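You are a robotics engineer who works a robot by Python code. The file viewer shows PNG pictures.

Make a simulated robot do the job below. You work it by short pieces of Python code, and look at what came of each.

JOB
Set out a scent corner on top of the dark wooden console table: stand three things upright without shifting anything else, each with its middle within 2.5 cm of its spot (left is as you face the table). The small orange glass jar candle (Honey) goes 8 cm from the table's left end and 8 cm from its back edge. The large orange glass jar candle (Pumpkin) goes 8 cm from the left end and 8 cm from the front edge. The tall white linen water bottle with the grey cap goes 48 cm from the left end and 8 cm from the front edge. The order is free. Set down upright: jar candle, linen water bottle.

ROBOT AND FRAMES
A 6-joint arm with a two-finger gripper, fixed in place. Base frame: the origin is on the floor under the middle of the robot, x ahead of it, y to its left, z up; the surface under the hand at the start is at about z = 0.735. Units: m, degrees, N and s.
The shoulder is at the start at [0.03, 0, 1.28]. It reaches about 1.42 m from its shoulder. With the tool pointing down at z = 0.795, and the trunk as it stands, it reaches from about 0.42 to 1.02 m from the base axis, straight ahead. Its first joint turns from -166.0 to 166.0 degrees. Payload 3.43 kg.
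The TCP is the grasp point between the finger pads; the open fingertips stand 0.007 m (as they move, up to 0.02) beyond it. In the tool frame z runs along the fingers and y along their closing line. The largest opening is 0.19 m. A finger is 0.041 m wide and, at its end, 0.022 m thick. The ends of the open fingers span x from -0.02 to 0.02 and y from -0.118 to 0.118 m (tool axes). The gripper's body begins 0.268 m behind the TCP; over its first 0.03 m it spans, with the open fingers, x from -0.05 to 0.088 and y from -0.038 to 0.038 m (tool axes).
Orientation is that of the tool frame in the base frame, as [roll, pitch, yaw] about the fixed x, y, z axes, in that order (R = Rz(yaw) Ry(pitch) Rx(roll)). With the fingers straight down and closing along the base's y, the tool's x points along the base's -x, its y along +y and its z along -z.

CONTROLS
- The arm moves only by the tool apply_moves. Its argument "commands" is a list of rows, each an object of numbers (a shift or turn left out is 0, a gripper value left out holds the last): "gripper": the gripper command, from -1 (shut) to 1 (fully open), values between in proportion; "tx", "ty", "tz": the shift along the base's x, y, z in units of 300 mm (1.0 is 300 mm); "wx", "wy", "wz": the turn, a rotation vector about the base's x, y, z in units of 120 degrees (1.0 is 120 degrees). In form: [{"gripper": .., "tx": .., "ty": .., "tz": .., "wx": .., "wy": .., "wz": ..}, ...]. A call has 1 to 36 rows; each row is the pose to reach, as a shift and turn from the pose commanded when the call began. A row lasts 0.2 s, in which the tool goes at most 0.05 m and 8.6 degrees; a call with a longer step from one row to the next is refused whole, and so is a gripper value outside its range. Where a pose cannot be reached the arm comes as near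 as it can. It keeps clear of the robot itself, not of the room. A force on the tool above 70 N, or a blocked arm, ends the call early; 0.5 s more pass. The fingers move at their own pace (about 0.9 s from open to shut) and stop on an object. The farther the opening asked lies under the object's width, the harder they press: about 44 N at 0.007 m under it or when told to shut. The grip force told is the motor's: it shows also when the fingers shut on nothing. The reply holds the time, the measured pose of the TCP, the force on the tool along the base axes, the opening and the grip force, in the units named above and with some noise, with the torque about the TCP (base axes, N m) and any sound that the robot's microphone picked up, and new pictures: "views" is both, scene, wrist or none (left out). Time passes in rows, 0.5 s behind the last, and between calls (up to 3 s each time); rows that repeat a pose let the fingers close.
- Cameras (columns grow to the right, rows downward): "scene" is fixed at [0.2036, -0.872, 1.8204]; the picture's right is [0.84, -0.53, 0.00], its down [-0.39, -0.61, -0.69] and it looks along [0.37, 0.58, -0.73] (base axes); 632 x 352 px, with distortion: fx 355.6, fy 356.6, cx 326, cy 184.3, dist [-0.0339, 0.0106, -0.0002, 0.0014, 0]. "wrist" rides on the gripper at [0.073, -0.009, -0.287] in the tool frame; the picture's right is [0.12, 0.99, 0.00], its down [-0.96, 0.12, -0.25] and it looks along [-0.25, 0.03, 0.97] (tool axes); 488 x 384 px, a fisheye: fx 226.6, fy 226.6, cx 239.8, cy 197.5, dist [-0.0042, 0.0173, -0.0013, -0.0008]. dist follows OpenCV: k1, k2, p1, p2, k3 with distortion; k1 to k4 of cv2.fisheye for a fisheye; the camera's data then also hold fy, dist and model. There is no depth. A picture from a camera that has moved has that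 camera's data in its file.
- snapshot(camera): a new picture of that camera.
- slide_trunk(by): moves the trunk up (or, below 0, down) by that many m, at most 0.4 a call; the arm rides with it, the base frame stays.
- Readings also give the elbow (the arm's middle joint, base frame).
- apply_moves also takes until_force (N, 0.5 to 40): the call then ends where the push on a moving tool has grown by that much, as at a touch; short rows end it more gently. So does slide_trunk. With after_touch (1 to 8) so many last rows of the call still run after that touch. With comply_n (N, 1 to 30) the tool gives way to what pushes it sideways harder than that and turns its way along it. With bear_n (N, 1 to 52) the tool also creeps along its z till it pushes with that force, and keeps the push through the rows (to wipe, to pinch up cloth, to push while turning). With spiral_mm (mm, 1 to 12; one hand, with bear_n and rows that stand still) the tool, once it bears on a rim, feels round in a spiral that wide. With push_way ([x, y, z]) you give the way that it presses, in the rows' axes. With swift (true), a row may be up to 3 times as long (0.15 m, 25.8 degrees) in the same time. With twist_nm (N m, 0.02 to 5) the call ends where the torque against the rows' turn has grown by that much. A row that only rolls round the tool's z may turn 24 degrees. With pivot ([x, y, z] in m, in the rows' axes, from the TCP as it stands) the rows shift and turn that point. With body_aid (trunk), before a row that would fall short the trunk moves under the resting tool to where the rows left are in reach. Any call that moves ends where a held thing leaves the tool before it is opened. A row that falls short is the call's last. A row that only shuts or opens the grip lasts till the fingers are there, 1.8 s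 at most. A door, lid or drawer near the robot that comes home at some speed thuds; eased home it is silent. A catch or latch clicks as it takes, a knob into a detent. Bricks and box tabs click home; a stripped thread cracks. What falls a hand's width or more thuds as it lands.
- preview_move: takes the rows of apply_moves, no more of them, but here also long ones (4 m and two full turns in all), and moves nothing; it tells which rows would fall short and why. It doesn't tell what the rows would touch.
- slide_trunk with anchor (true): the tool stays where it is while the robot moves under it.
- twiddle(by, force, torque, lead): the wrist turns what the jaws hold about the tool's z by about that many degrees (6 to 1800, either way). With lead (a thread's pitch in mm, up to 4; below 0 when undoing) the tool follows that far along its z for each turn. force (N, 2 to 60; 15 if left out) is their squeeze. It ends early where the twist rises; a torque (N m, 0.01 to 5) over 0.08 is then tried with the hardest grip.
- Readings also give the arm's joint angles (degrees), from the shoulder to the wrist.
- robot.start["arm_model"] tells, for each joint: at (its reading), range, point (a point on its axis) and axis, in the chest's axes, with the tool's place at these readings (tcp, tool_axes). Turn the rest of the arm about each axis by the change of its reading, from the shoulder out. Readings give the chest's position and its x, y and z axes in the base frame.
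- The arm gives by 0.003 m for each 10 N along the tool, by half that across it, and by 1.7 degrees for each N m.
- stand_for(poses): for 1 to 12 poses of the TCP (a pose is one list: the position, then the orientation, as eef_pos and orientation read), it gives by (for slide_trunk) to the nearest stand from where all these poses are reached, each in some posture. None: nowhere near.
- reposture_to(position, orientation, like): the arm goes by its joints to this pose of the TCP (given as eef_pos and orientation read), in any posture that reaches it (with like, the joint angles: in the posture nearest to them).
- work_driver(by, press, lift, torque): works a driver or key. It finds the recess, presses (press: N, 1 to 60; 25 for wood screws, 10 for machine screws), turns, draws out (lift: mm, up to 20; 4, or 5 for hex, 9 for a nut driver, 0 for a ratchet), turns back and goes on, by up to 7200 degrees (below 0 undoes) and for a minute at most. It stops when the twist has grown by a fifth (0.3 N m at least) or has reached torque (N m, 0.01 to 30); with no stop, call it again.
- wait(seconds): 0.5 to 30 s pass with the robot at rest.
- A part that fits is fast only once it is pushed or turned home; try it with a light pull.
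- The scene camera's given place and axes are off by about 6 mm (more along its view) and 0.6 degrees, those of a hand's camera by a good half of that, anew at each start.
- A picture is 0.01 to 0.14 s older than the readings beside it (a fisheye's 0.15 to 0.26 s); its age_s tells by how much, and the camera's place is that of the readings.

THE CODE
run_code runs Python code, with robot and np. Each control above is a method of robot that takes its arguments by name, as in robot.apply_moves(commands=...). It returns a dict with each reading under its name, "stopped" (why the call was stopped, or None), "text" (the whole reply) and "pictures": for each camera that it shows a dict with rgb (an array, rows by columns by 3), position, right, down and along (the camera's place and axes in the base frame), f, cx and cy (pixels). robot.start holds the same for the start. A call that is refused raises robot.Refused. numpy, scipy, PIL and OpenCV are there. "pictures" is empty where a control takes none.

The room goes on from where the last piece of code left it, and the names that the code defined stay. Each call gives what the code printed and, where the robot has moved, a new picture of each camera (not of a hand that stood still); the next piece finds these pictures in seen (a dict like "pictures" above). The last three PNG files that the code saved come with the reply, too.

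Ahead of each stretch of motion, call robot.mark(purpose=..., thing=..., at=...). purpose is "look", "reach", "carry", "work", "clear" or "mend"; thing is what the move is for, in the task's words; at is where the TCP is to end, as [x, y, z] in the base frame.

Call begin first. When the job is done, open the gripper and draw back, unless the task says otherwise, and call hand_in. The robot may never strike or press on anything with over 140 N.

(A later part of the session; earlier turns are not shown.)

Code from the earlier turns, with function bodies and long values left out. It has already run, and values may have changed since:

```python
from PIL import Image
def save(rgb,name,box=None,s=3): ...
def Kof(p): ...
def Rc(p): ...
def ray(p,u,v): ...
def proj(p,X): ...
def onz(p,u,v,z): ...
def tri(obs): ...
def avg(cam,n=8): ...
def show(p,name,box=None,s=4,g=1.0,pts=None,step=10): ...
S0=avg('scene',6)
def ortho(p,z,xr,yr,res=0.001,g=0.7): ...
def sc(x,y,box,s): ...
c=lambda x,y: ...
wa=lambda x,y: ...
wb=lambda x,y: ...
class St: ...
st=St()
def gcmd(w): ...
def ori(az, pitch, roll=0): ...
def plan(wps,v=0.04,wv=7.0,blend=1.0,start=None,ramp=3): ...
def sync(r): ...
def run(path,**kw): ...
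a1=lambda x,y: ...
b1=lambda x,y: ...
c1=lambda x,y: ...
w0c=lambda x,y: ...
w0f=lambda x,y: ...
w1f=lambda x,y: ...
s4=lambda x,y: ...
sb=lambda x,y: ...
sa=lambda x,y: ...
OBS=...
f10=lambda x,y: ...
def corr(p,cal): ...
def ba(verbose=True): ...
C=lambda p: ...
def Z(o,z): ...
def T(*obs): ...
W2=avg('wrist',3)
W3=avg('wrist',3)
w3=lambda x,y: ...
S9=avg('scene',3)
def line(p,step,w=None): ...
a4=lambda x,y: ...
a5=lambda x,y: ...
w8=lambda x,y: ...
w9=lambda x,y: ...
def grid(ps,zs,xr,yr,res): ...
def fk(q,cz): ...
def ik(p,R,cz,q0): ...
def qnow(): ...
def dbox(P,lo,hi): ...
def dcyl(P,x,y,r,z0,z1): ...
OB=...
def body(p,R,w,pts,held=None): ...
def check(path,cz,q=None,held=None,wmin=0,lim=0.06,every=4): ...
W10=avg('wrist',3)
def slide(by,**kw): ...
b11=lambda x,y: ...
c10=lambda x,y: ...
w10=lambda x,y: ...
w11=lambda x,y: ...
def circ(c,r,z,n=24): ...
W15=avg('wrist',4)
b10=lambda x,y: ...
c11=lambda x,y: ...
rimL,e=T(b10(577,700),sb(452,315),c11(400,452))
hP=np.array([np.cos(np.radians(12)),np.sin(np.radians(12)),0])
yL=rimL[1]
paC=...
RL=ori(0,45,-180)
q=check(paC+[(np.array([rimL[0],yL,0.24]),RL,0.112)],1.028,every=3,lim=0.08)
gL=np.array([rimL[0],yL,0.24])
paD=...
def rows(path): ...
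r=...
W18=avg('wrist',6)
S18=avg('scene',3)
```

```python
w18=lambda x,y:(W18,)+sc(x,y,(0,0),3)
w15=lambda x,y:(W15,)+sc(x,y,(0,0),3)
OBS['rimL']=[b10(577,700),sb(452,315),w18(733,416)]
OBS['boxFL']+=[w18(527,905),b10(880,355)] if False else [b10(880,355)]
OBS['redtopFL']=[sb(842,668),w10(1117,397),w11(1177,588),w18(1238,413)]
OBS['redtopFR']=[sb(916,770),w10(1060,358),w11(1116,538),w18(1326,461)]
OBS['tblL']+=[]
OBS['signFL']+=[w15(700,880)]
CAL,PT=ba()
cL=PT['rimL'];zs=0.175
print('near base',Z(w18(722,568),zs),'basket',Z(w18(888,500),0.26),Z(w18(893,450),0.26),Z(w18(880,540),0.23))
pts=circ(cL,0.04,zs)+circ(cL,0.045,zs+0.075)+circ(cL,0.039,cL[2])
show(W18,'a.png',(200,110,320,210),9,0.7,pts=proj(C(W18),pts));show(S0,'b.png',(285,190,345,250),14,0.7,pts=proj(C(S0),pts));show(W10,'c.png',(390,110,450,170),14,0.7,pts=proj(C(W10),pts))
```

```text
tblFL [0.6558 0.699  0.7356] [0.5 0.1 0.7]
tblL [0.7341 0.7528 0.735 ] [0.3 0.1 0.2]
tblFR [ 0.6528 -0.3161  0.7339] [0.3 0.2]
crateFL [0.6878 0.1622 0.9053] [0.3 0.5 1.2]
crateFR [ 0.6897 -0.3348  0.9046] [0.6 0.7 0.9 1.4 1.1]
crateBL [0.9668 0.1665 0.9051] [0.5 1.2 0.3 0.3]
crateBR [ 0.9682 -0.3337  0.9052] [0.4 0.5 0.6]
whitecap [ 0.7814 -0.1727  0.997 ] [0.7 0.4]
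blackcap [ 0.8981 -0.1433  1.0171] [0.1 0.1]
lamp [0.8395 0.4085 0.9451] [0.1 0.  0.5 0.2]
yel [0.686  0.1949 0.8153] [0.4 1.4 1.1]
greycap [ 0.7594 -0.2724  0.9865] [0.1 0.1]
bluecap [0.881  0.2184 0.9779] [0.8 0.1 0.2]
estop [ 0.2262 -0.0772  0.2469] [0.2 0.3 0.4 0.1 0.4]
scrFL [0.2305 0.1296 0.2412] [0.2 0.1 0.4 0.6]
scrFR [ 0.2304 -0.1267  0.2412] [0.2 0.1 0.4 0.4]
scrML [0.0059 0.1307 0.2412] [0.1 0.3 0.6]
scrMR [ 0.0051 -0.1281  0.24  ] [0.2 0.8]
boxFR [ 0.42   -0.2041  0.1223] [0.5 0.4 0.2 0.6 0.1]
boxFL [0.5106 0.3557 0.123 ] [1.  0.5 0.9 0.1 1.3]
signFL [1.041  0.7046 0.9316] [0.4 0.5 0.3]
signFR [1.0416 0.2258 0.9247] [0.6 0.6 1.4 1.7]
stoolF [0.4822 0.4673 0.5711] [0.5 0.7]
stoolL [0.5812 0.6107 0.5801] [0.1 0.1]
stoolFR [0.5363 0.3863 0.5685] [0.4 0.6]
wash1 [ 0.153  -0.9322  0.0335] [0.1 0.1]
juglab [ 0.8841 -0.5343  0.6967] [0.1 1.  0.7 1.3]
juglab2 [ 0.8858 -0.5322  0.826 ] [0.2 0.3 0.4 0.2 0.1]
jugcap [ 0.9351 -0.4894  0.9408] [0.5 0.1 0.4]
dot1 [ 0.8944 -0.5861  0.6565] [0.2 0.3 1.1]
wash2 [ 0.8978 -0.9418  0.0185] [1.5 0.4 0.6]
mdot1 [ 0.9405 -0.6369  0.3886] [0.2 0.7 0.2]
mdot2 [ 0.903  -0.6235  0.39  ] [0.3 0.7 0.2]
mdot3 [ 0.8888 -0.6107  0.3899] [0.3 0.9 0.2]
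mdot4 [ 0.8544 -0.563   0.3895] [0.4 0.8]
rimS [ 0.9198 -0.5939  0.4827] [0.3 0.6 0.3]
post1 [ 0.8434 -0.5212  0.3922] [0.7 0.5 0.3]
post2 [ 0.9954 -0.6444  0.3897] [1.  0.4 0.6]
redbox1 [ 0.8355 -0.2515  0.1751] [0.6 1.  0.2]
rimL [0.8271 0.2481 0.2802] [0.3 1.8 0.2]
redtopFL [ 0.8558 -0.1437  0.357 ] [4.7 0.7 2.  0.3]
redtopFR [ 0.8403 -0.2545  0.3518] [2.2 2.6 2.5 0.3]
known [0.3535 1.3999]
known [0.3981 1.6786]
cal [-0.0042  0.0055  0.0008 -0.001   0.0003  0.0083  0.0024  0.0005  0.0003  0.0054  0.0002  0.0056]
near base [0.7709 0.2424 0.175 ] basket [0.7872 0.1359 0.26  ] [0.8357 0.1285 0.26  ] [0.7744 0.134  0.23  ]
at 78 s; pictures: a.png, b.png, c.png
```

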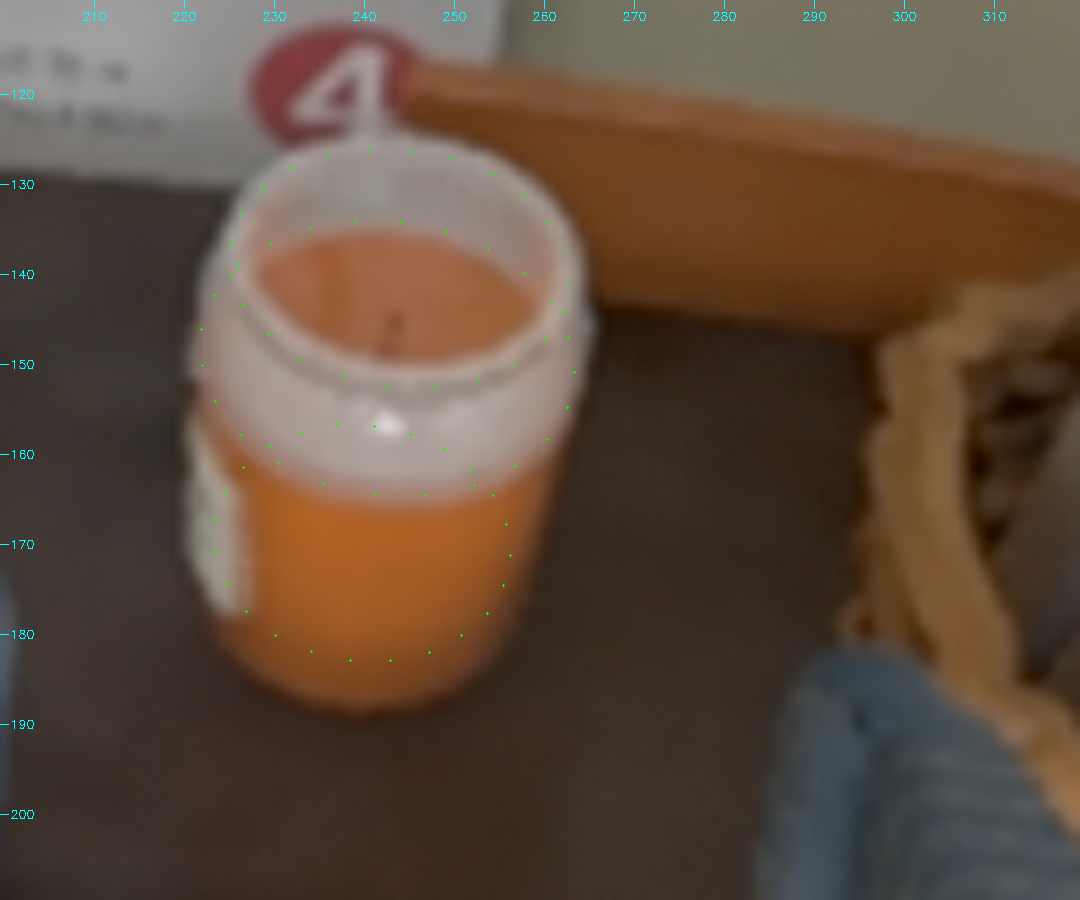

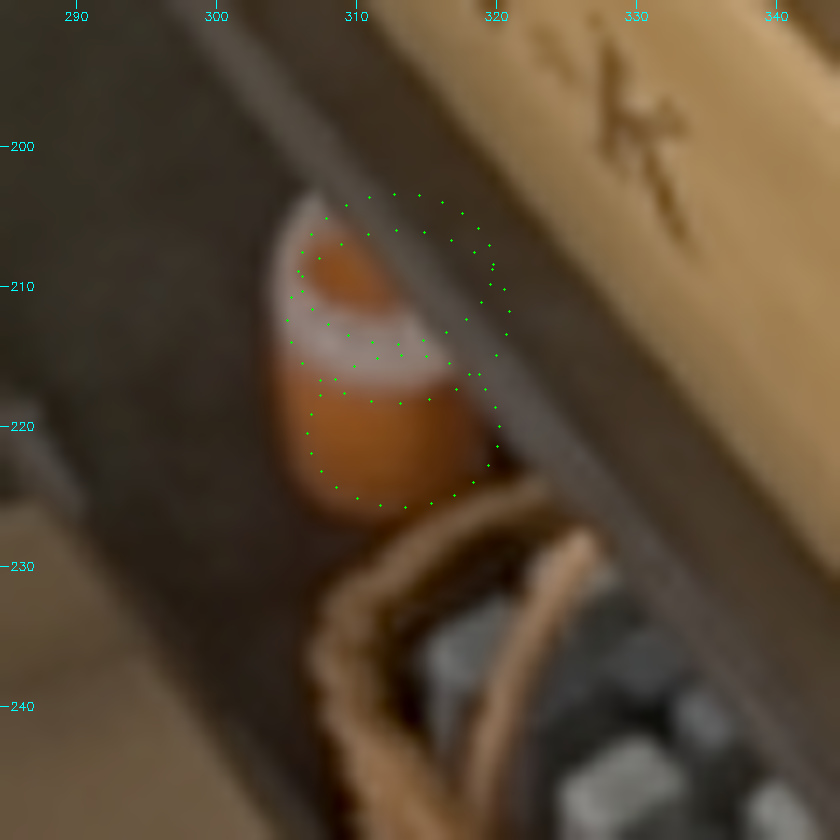

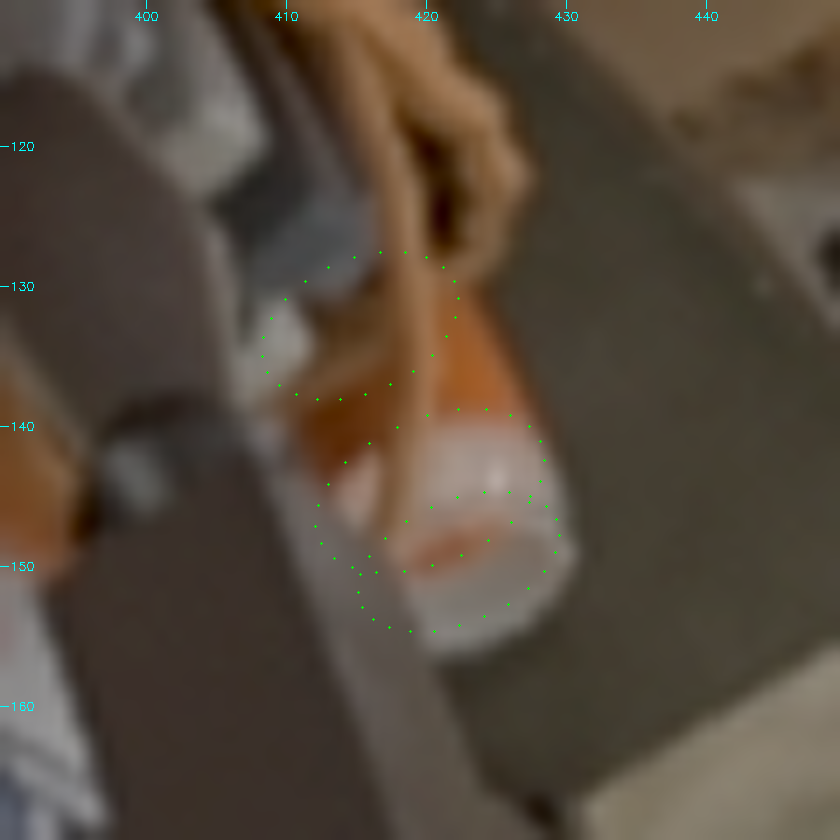

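```python
for k in('redtopFL','redtopFR'): del OBS[k]
OBS['rimL']=[(W10,422.8,151.2),(S0,311.7,206.8),w18(733,414)]
CAL,PT=ba(False);print(PT['rimL'])
OB['basket']=(dbox,(0.68,-0.15,0.17),(0.9,0.139,0.29))
gL=np.array([0.816,0.247,0.237])
pa=plan([(gL+[-0.06,0,0.04],RL,0.125)],v=0.028,blend=0,ramp=2)
check(pa+[(gL,RL,0.125)],1.028)
r=run(pa)
W19=avg('wrist',4);S19=avg('scene',2)
pts=circ(gL,0.042,zs)+circ(gL,0.045,zs+0.075)+circ(gL,0.04,0.292)
show(W19,'a.png',(165,100,335,250),7,0.7,pts=proj(C(W19),pts));show(S19,'b.png',(205,70,385,270),5,0.7)
```

```text
cal [-0.0043  0.0044  0.001  -0.0014  0.0004  0.0079  0.0025  0.0004  0.0005  0.0046 -0.0001  0.0054]
[0.8238 0.249  0.2876]
0 [0.657 0.243 0.354] [ -36.   83.  124. -153.   69.   17.] err 0.0
4 [0.735 0.246 0.294] [ -31.   88.  111. -156.   61.   11.] err 0.0
7 [0.816 0.247 0.237] [ -27.   92.   96. -156.   52.    5.] err 0.0
{'top': (0.05, 'fore', 7), 'shelf': (0.036, 'finger', 7), 'yellow': (0.057, 'fore', 7), 'stool': (0.053, 'wrist', 7), 'basket': (0.021, 'finger', 6)} max dq 10.9
time: 79.9
eef_pos: [0.7556, 0.2494, 0.2767]
orientation: [179.7, -44.9, 0.1]
ft_force: [0.4, 0.2, -1.1]
ft_torque: [-0.04, -0.01, -0.06]
gripper_width: 0.1238
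gripper_force: 0.0
joint angles: [-30.1, 88.5, 0.0, 106.9, -155.3, 58.7, 8.8]
elbow: [0.521, 0.2857, 1.0017]
joints allow a turn about the tool's z of: [160.0, -180.0]
trunk travel left (down, up): [-0.007, 0.433]
chest position: [0.0001, 0.0009, 1.0288]
chest axes: [[1.0, 0.0, -0.001], [0.0, 1.0, -0.0002], [0.001, 0.0002, 1.0]]
stops so far: 1, the hardest at 73 N
at 80 s; pictures: scene, wrist, a.png, b.png
```

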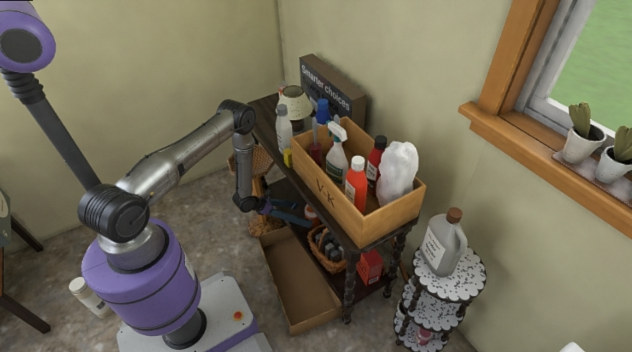

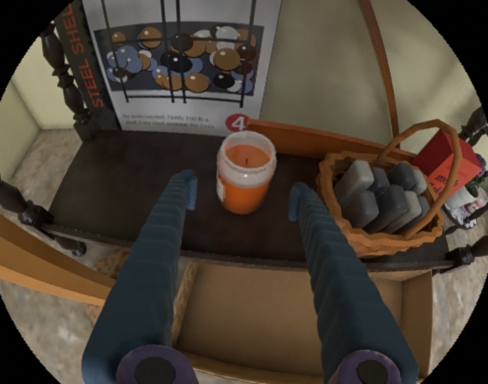

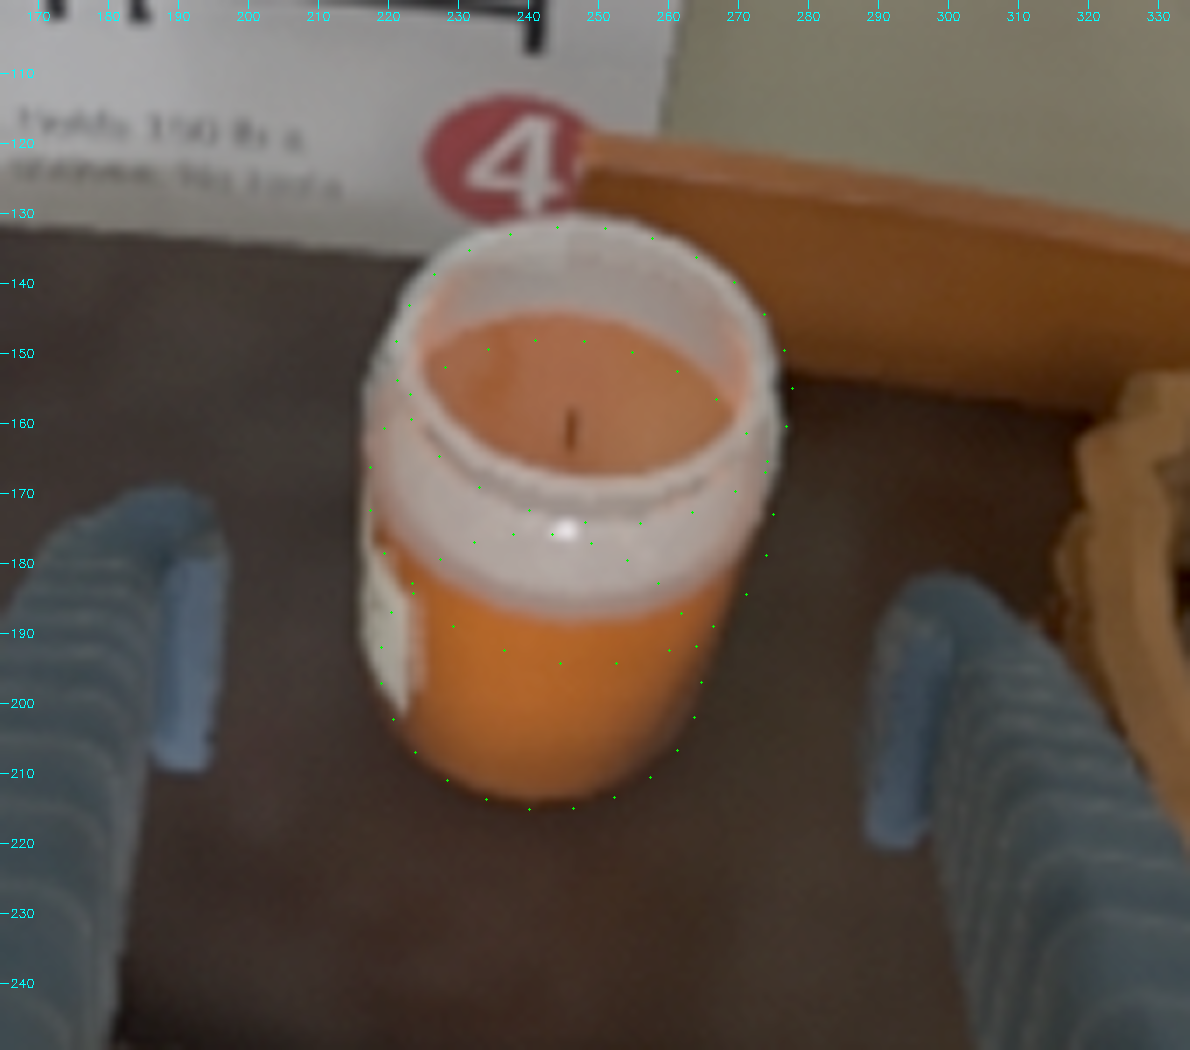

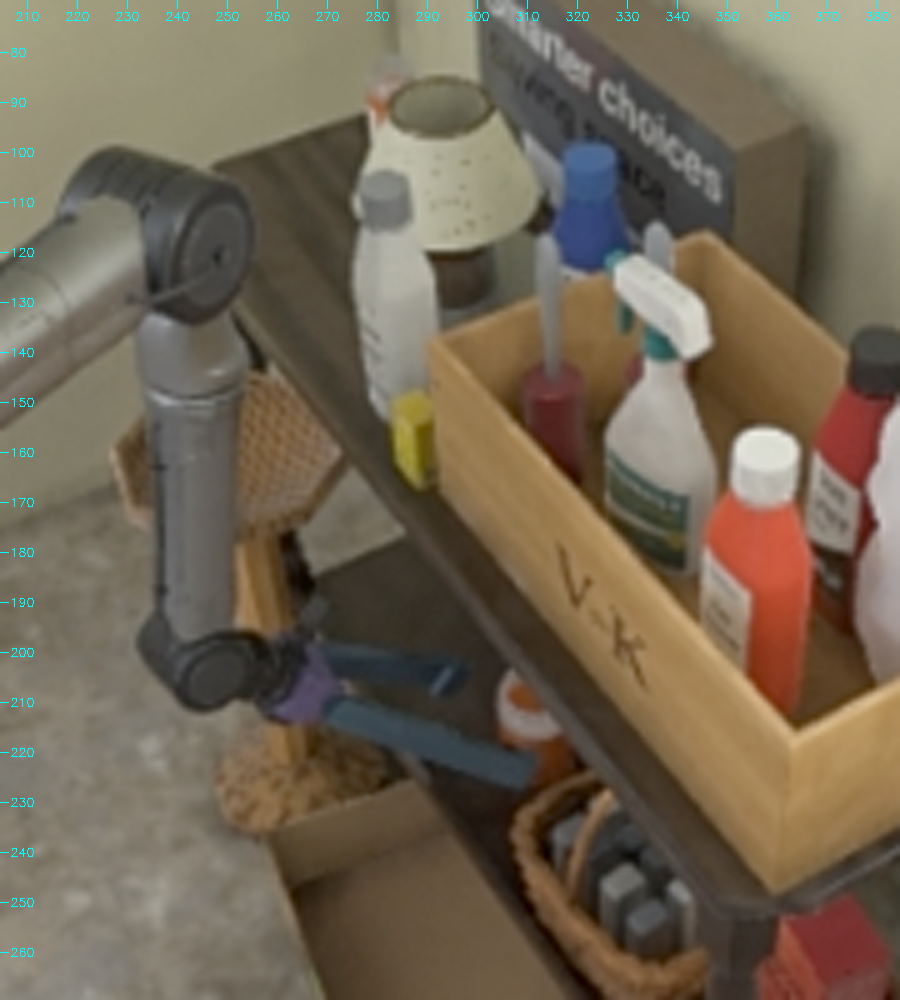

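```python
r=run(line((0.821,0.2475,0.238),0.01),until_force=6)
if not r['stopped']:
    r=run([(st.p,st.R,0.0)]);gLm=np.array(r['eef_pos'])
    W20=avg('wrist',2)
    if 0.08<r['gripper_width']<0.1:
        robot.mark(purpose='carry',thing='large orange glass jar candle (Pumpkin)',at=[0.734,0.673,0.797])
        r=run(plan([(st.p+[-0.004,0,0.024],None,None)],v=0.012,blend=0,ramp=1))
W21=avg('wrist',3)
show(W20,'a.png',(165,110,335,260),6,0.7);show(W21,'b.png',(165,110,335,260),6,0.7)
```

```text
time: 83.3
eef_pos: [0.8194, 0.251, 0.2373]
orientation: [179.8, -44.9, 0.0]
ft_force: [0.1, -0.1, -0.3]
ft_torque: [0.0, 0.02, -0.02]
gripper_width: 0.1238
gripper_force: 0.0
joint angles: [-26.8, 91.9, 0.0, 95.7, -156.0, 51.9, 4.3]
elbow: [0.5392, 0.2605, 0.9683]
joints allow a turn about the tool's z of: [160.0, -170.0]
trunk travel left (down, up): [-0.007, 0.433]
chest position: [0.0001, 0.0008, 1.0288]
chest axes: [[1.0, 0.0, -0.001], [0.0, 1.0, -0.0001], [0.001, 0.0001, 1.0]]
stops so far: 1, the hardest at 73 N
time: 84.5
eef_pos: [0.8195, 0.2508, 0.2376]
orientation: [179.7, -44.7, -0.1]
ft_force: [-2.2, -0.1, 3.2]
mean force: [-0.66, -0.39, 1.42]
ft_torque: [0.32, -0.01, 0.12]
gripper_width: 0.0926
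gripper_force: 43.6
joint angles: [-26.8, 91.8, 0.0, 95.7, -156.0, 51.7, 4.2]
elbow: [0.5392, 0.2605, 0.9683]
joints allow a turn about the tool's z of: [160.0, -170.0]
trunk travel left (down, up): [-0.007, 0.433]
chest position: [0.0, 0.0007, 1.0288]
chest axes: [[1.0, 0.0, -0.0008], [0.0, 1.0, 0.0], [0.0008, 0.0, 1.0]]
stops so far: 1, the hardest at 73 N
time: 85.6
eef_pos: [0.8164, 0.2501, 0.2585]
orientation: [179.8, -44.7, 0.1]
ft_force: [-0.6, -0.1, -7.8]
ft_torque: [0.0, 0.0, 0.0]
gripper_width: 0.0926
gripper_force: 43.7
joint angles: [-27.0, 89.5, 0.0, 98.5, -155.9, 52.0, 4.5]
elbow: [0.5346, 0.2591, 0.9874]
joints allow a turn about the tool's z of: [160.0, -170.0]
trunk travel left (down, up): [-0.007, 0.433]
chest position: [0.0004, 0.0009, 1.0288]
chest axes: [[1.0, 0.0, -0.0013], [0.0, 1.0, -0.0002], [0.0013, 0.0002, 1.0]]
stops so far: 1, the hardest at 73 N
at 86 s; pictures: scene, wrist, a.png, b.png
```

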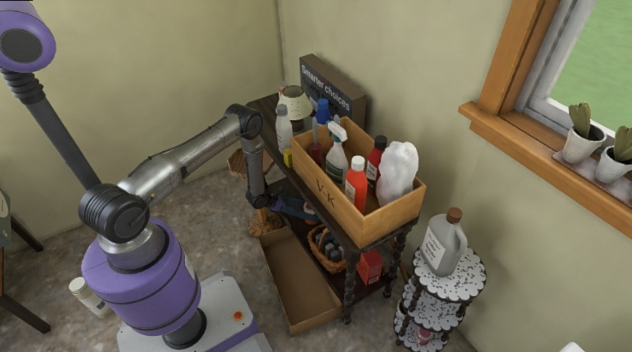

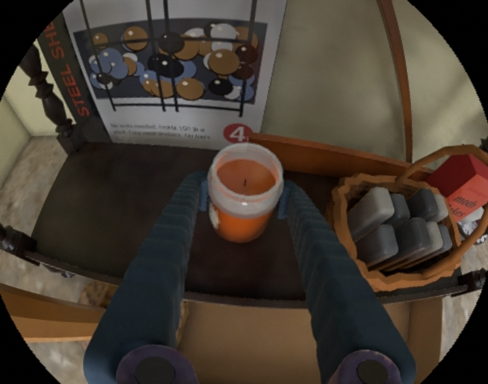

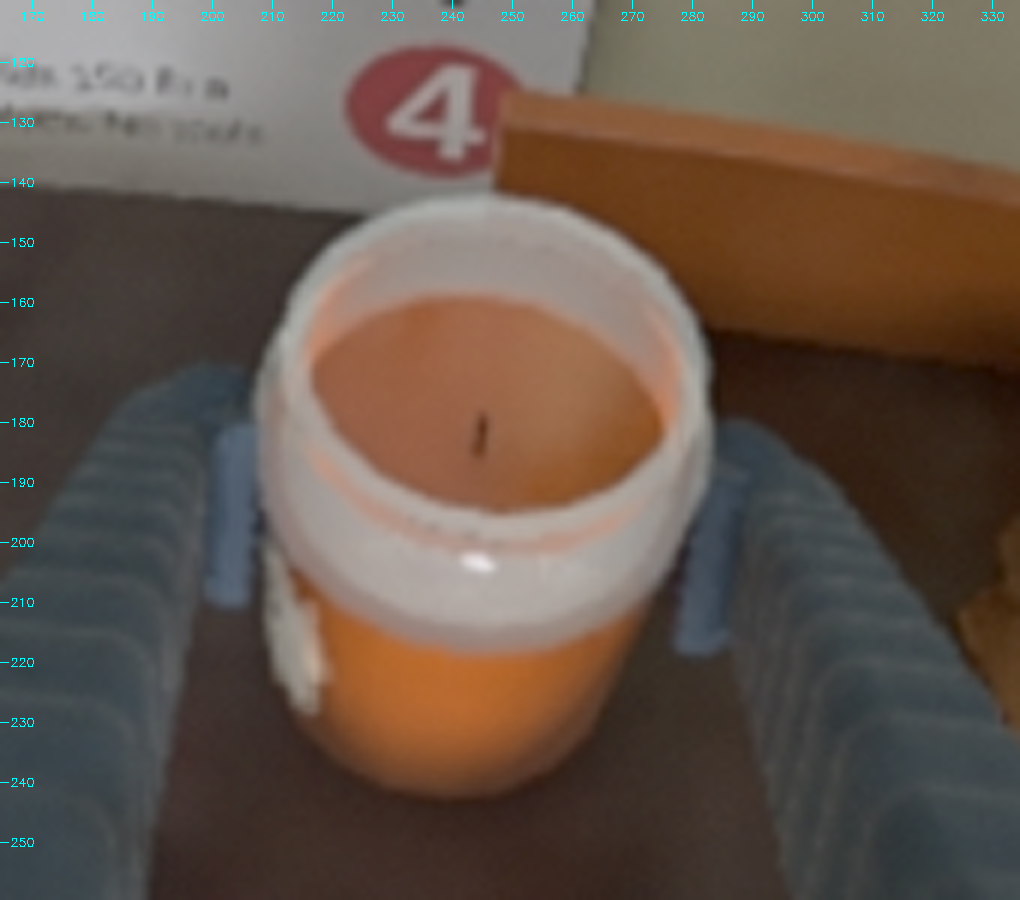

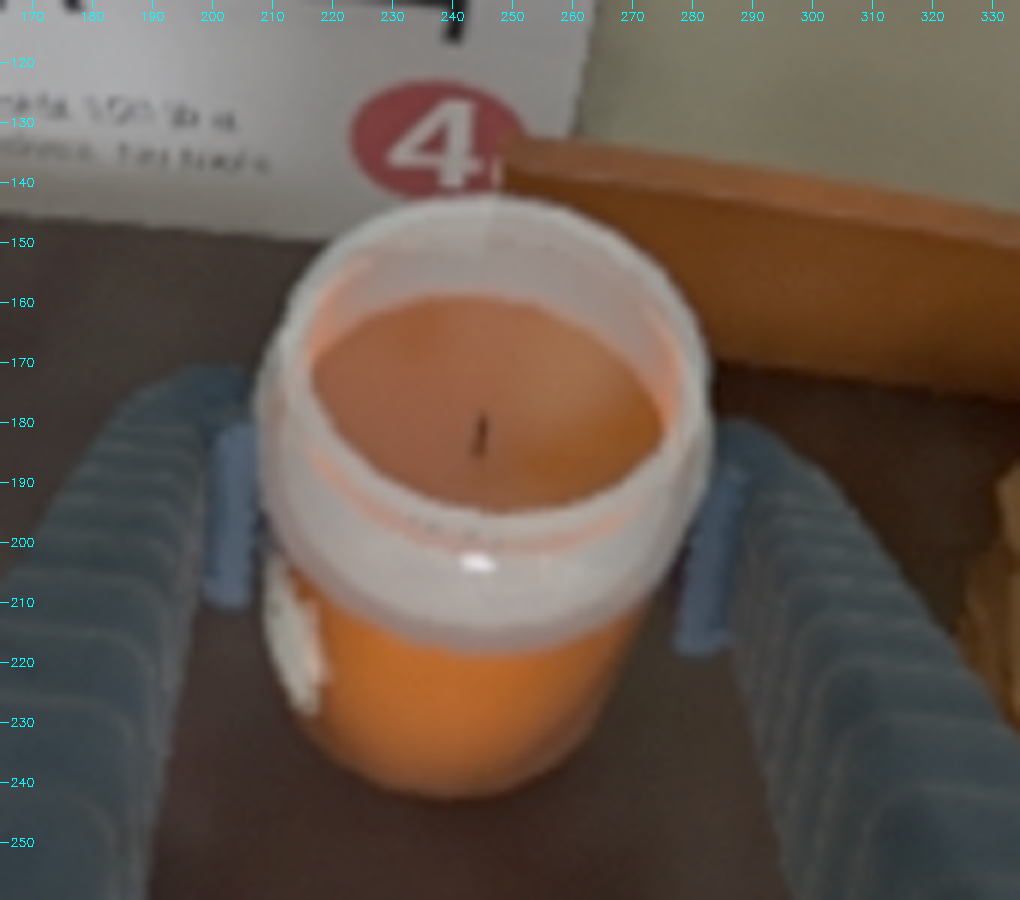

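```python
o,d=ray(C(W3),56,160);top=o+d*(-0.94-o[1])/d[1];print('dryer top',top,'orange thing',onz(C(W3),3,121.5,top[2]),onz(C(W3),2,139,top[2]))
tL=np.array([0.734,0.673,0.7976])
paD=plan([((0.67,0.245,0.33),None,None),((0.575,0.24,0.45),ori(-6,45,-180),None),((0.56,0.25,0.63),ori(-20,45,-180),None),((0.555,0.36,0.79),ori(-23,45,-180),None),((0.60,0.56,0.885),ori(-8,45,-180),None),((0.725,0.67,0.885),ori(5,45,-180),None),(tL+[0,0,0.025],None,None,0.025)],v=0.037,blend=1.1,ramp=4)
print(len(paD));q2=check(paD,1.028,every=4,lim=0.08,held=(0.05,(-0.025,0,0.02)),wmin=0.093)
t=robot.preview_move(commands=rows(paD[:36]))['text'];print(t)
if len(paD)<=36 and t.startswith('every'):
    r=run(paD)
    W22=avg('wrist',4);S22=avg('scene',3)
    show(W22,'a.png',None,3,0.7,step=20)
    show(S22,'b.png',(185,50,335,190),7,0.7)
    Image.fromarray(ortho(C(W22),0.735,(0.55,1.1),(0.15,0.9),0.0007)).save('c.png')
```

```text
dryer top [ 0.7695 -0.94    0.8921] orange thing [ 0.6083 -1.3306  0.8921] [ 0.6865 -1.3368  0.8921]
36
0 [0.81  0.247 0.265] [ -27.   89.  100. -156.   53.    5.] err 0.0
4 [0.718 0.246 0.309] [ -32.   86.  114. -155.   63.   12.] err 0.0
8 [0.612 0.242 0.405] [ -42.   79.  131. -147.   69.   23.] err 0.0
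12 [0.568 0.245 0.539] [ -51.   63.  140. -132.   58.   25.] err 0.0
16 [0.559 0.282 0.675] [ -57.   45.  137. -105.   46.    3.] err 0.0
20 [0.559 0.371 0.788] [-62.  35. 126. -78.  46. -27.] err 0.0
24 [0.586 0.497 0.855] [-64.  33. 113. -70.  47. -47.] err 0.0
28 [0.657 0.61  0.885] [-62.  37. 100. -68.  43. -64.] err 0.0
32 [0.728 0.67  0.851] [-58.  43.  91. -70.  37. -72.] err 0.0
35 [0.734 0.673 0.823] [-58.  46.  91. -73.  36. -69.] err 0.0
{'top': (0.013, 'held', 35), 'shelf': (0.014, 'held', 0), 'legL': (0.048, 'held', 35), 'linen': (0.075, 'fore', 0), 'yellow': (0.064, 'fore', 0), 'stool': (0.048, 'finger', 14), 'basket': (0.037, 'finger', 4), 'apron': (0.038, 'held', 35)} max dq 8.0
every row is in reach
time: 93.3
eef_pos: [0.7334, 0.6753, 0.8205]
orientation: [-179.9, -44.8, 5.1]
ft_force: [-0.8, -0.7, -7.3]
ft_torque: [0.01, 0.01, 0.01]
gripper_width: 0.0926
gripper_force: 43.6
joint angles: [-57.7, 45.5, 0.0, 90.9, -72.6, 36.0, -68.4]
elbow: [0.2657, 0.3685, 1.3984]
joints allow a turn about the tool's z of: [240.0, -100.0]
trunk travel left (down, up): [-0.007, 0.433]
chest position: [0.0001, 0.001, 1.0288]
chest axes: [[1.0, 0.0, -0.0009], [0.0, 1.0, -0.0004], [0.0009, 0.0004, 1.0]]
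stops so far: 1, the hardest at 73 N
at 93 s; pictures: scene, wrist, a.png, b.png, c.png
```

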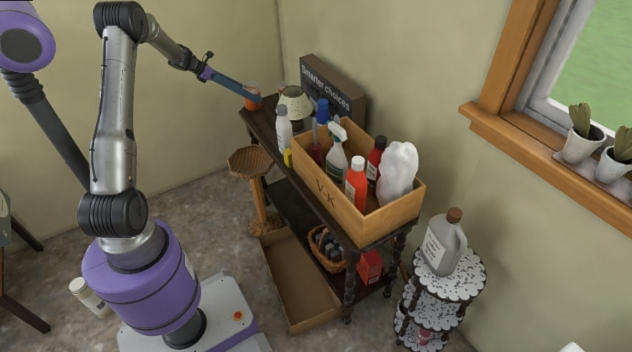

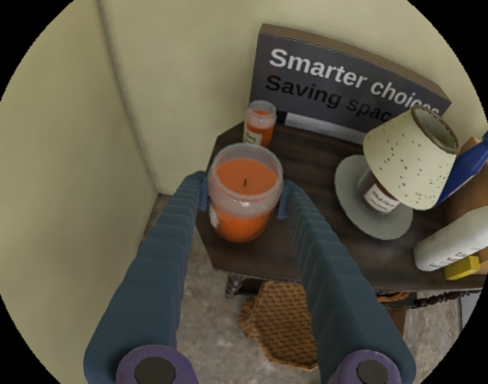

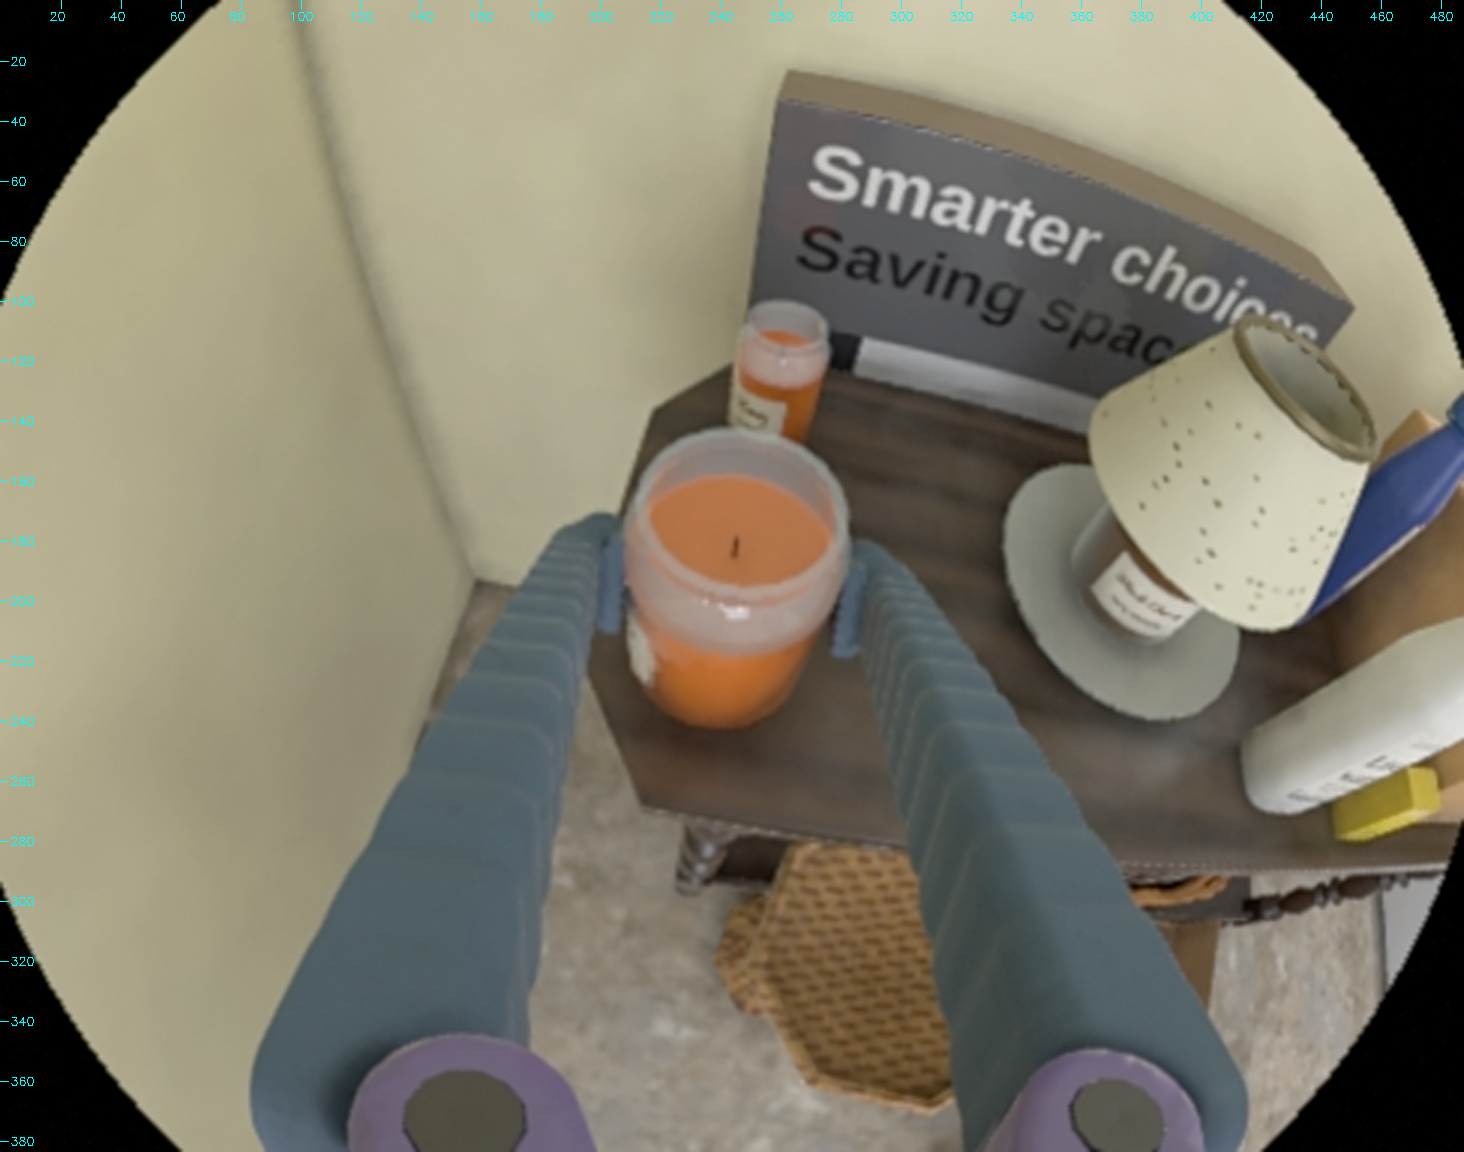

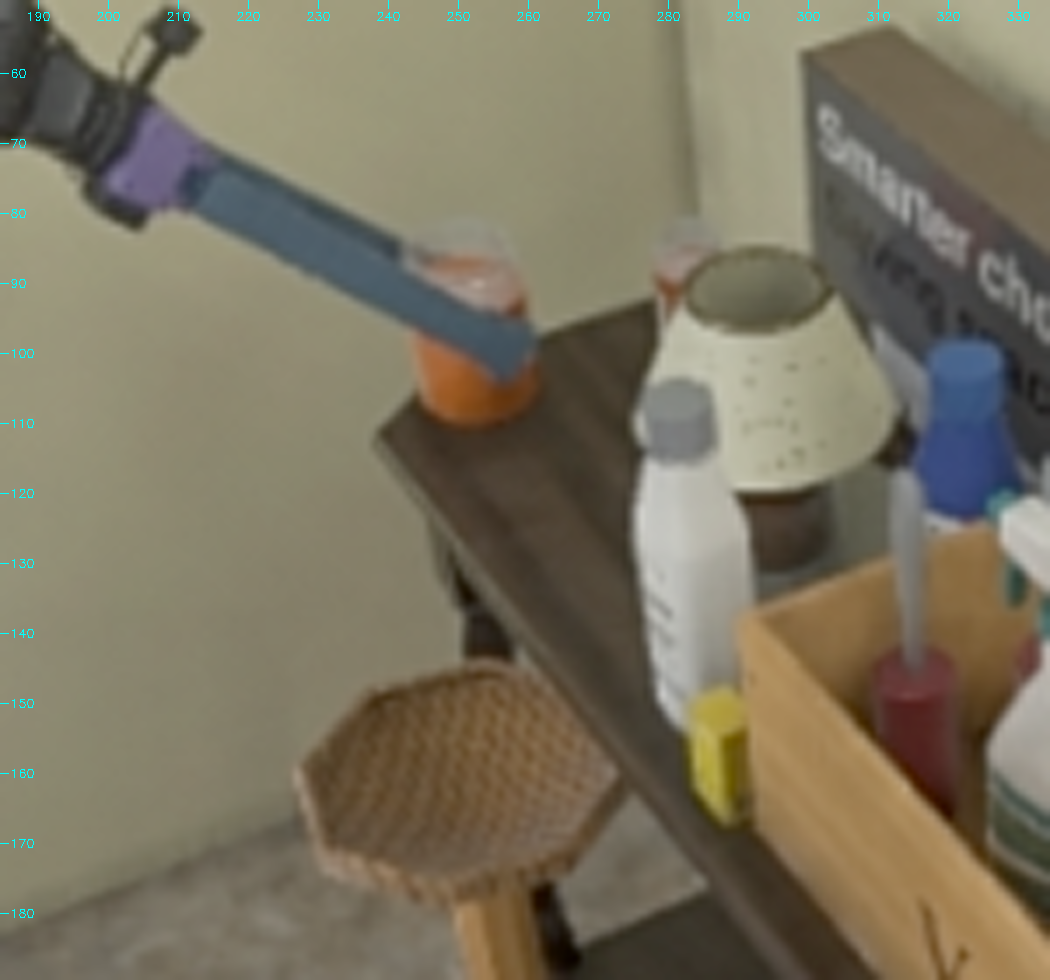

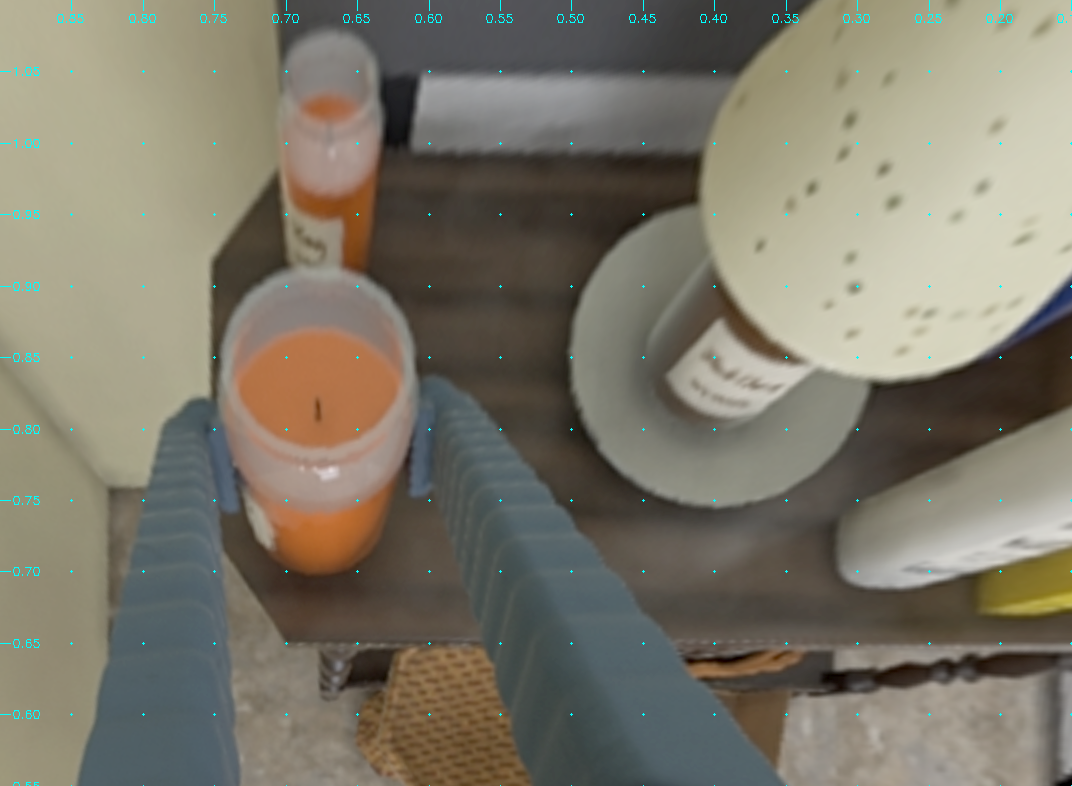

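```python
r=run(line((st.p[0],st.p[1]-0.004,0.789),0.003),until_force=6)
W23=avg('wrist',4);S23=avg('scene',6)
show(W23,'a.png',(390,170,488,300),9,0.7)
show(S23,'b.png',(255,90,315,170),14,0.7)
```

```text
STOP/short stopped in row 8: the force on the tool changed by as much as was asked; the commanded pose now lies on the row's line, as far along as the tool got [ 0.0011 -0.0053 -0.0156]
time: 95.4
eef_pos: [0.7329, 0.6743, 0.8046]
orientation: [179.9, -44.9, 5.2]
ft_force: [1.1, 0.5, -4.1]
ft_torque: [-0.09, 0.0, 0.0]
gripper_width: 0.0926
gripper_force: 43.6
joint angles: [-57.6, 46.5, 0.0, 91.3, -74.4, 35.7, -66.3]
elbow: [0.2686, 0.3757, 1.3896]
joints allow a turn about the tool's z of: [240.0, -100.0]
trunk travel left (down, up): [-0.007, 0.433]
chest position: [0.0, 0.001, 1.0287]
chest axes: [[1.0, 0.0, -0.0009], [0.0, 1.0, -0.0003], [0.0009, 0.0003, 1.0]]
stops so far: 1, the hardest at 73 N
stopped in row 8: the force on the tool changed by as much as was asked; the commanded pose now lies on the row's line, as far along as the tool got
at 95 s; pictures: scene, wrist, a.png, b.png
```

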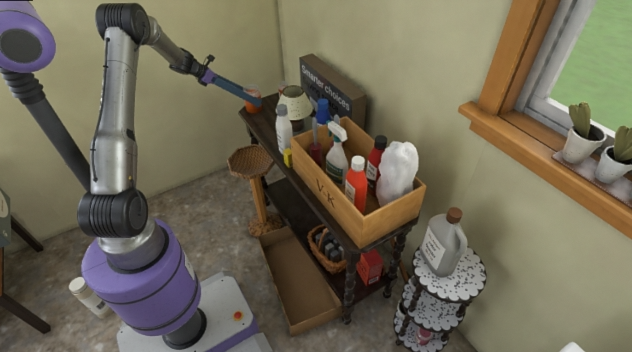

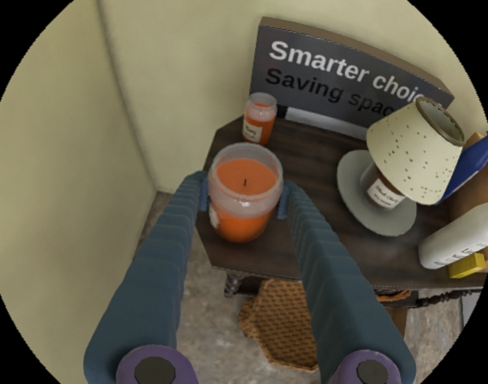

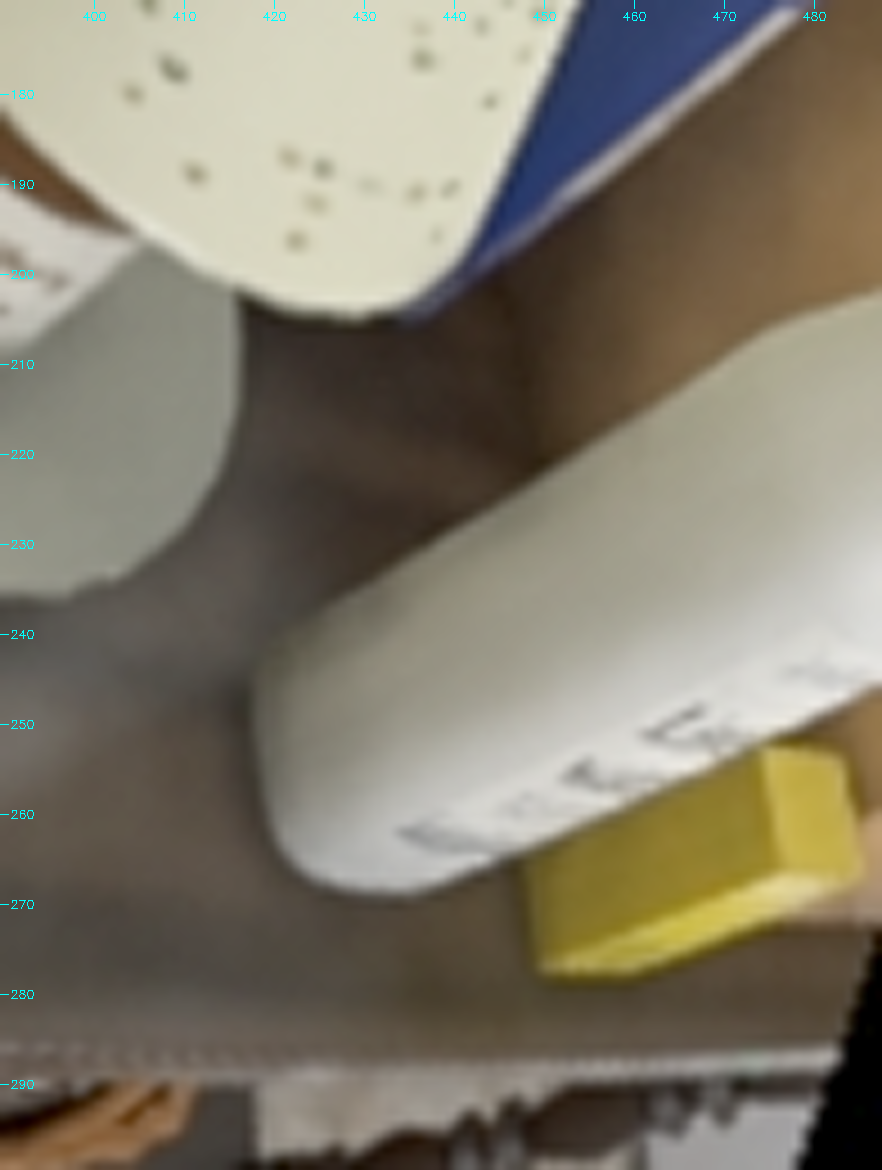

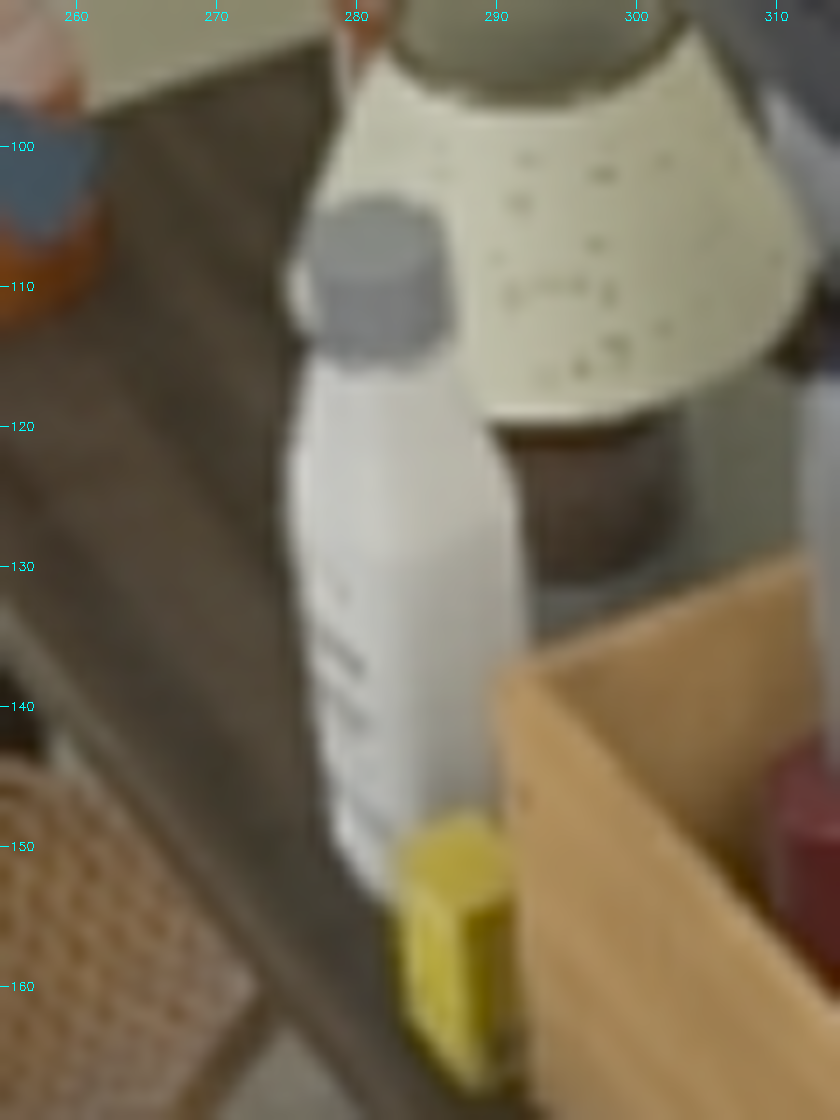

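```python
print('cap now',Z((S23,281.4,106.7),0.974),'cap when held',Z((S9,)+sc(418,293,(225,60),7),1.002),'tcp then',[0.7328,0.2703])
print('table corner scene',Z(c(82,252),0.735),Z(c(138,194),0.735))
im=ortho(C(W23),0.735,(0.6,0.85),(0.13,0.40),0.0003)
Image.fromarray(im).save('a.png')
def sup(cx,cy,a,b,z,n=32,yaw=0):
    t=np.arange(n)*2*np.pi/n;x=a*np.sign(np.cos(t))*np.abs(np.cos(t))**0.7;y=b*np.sign(np.sin(t))*np.abs(np.sin(t))**0.7
    return [[cx+i,cy+j,z] for i,j in zip(x,y)]
show(W2,'b.png',(200,140,290,230),9,0.7,pts=proj(C(W2),sup(0.7595,-0.2725,0.03,0.034,0.75)+sup(0.7595,-0.2725,0.03,0.034,0.905)))
Image.fromarray(ortho(C(W23),0.735,(0.55,1.1),(0.15,0.9),0.0007)).save('c.png')
```

```text
cap now [0.7192 0.2821 0.974 ] cap when held [0.7295 0.2709 1.002 ] tcp then [0.7328, 0.2703]
table corner scene [0.6528 0.6934 0.735 ] [0.7309 0.7498 0.735 ]
at 95 s; pictures: a.png, b.png, c.png
```

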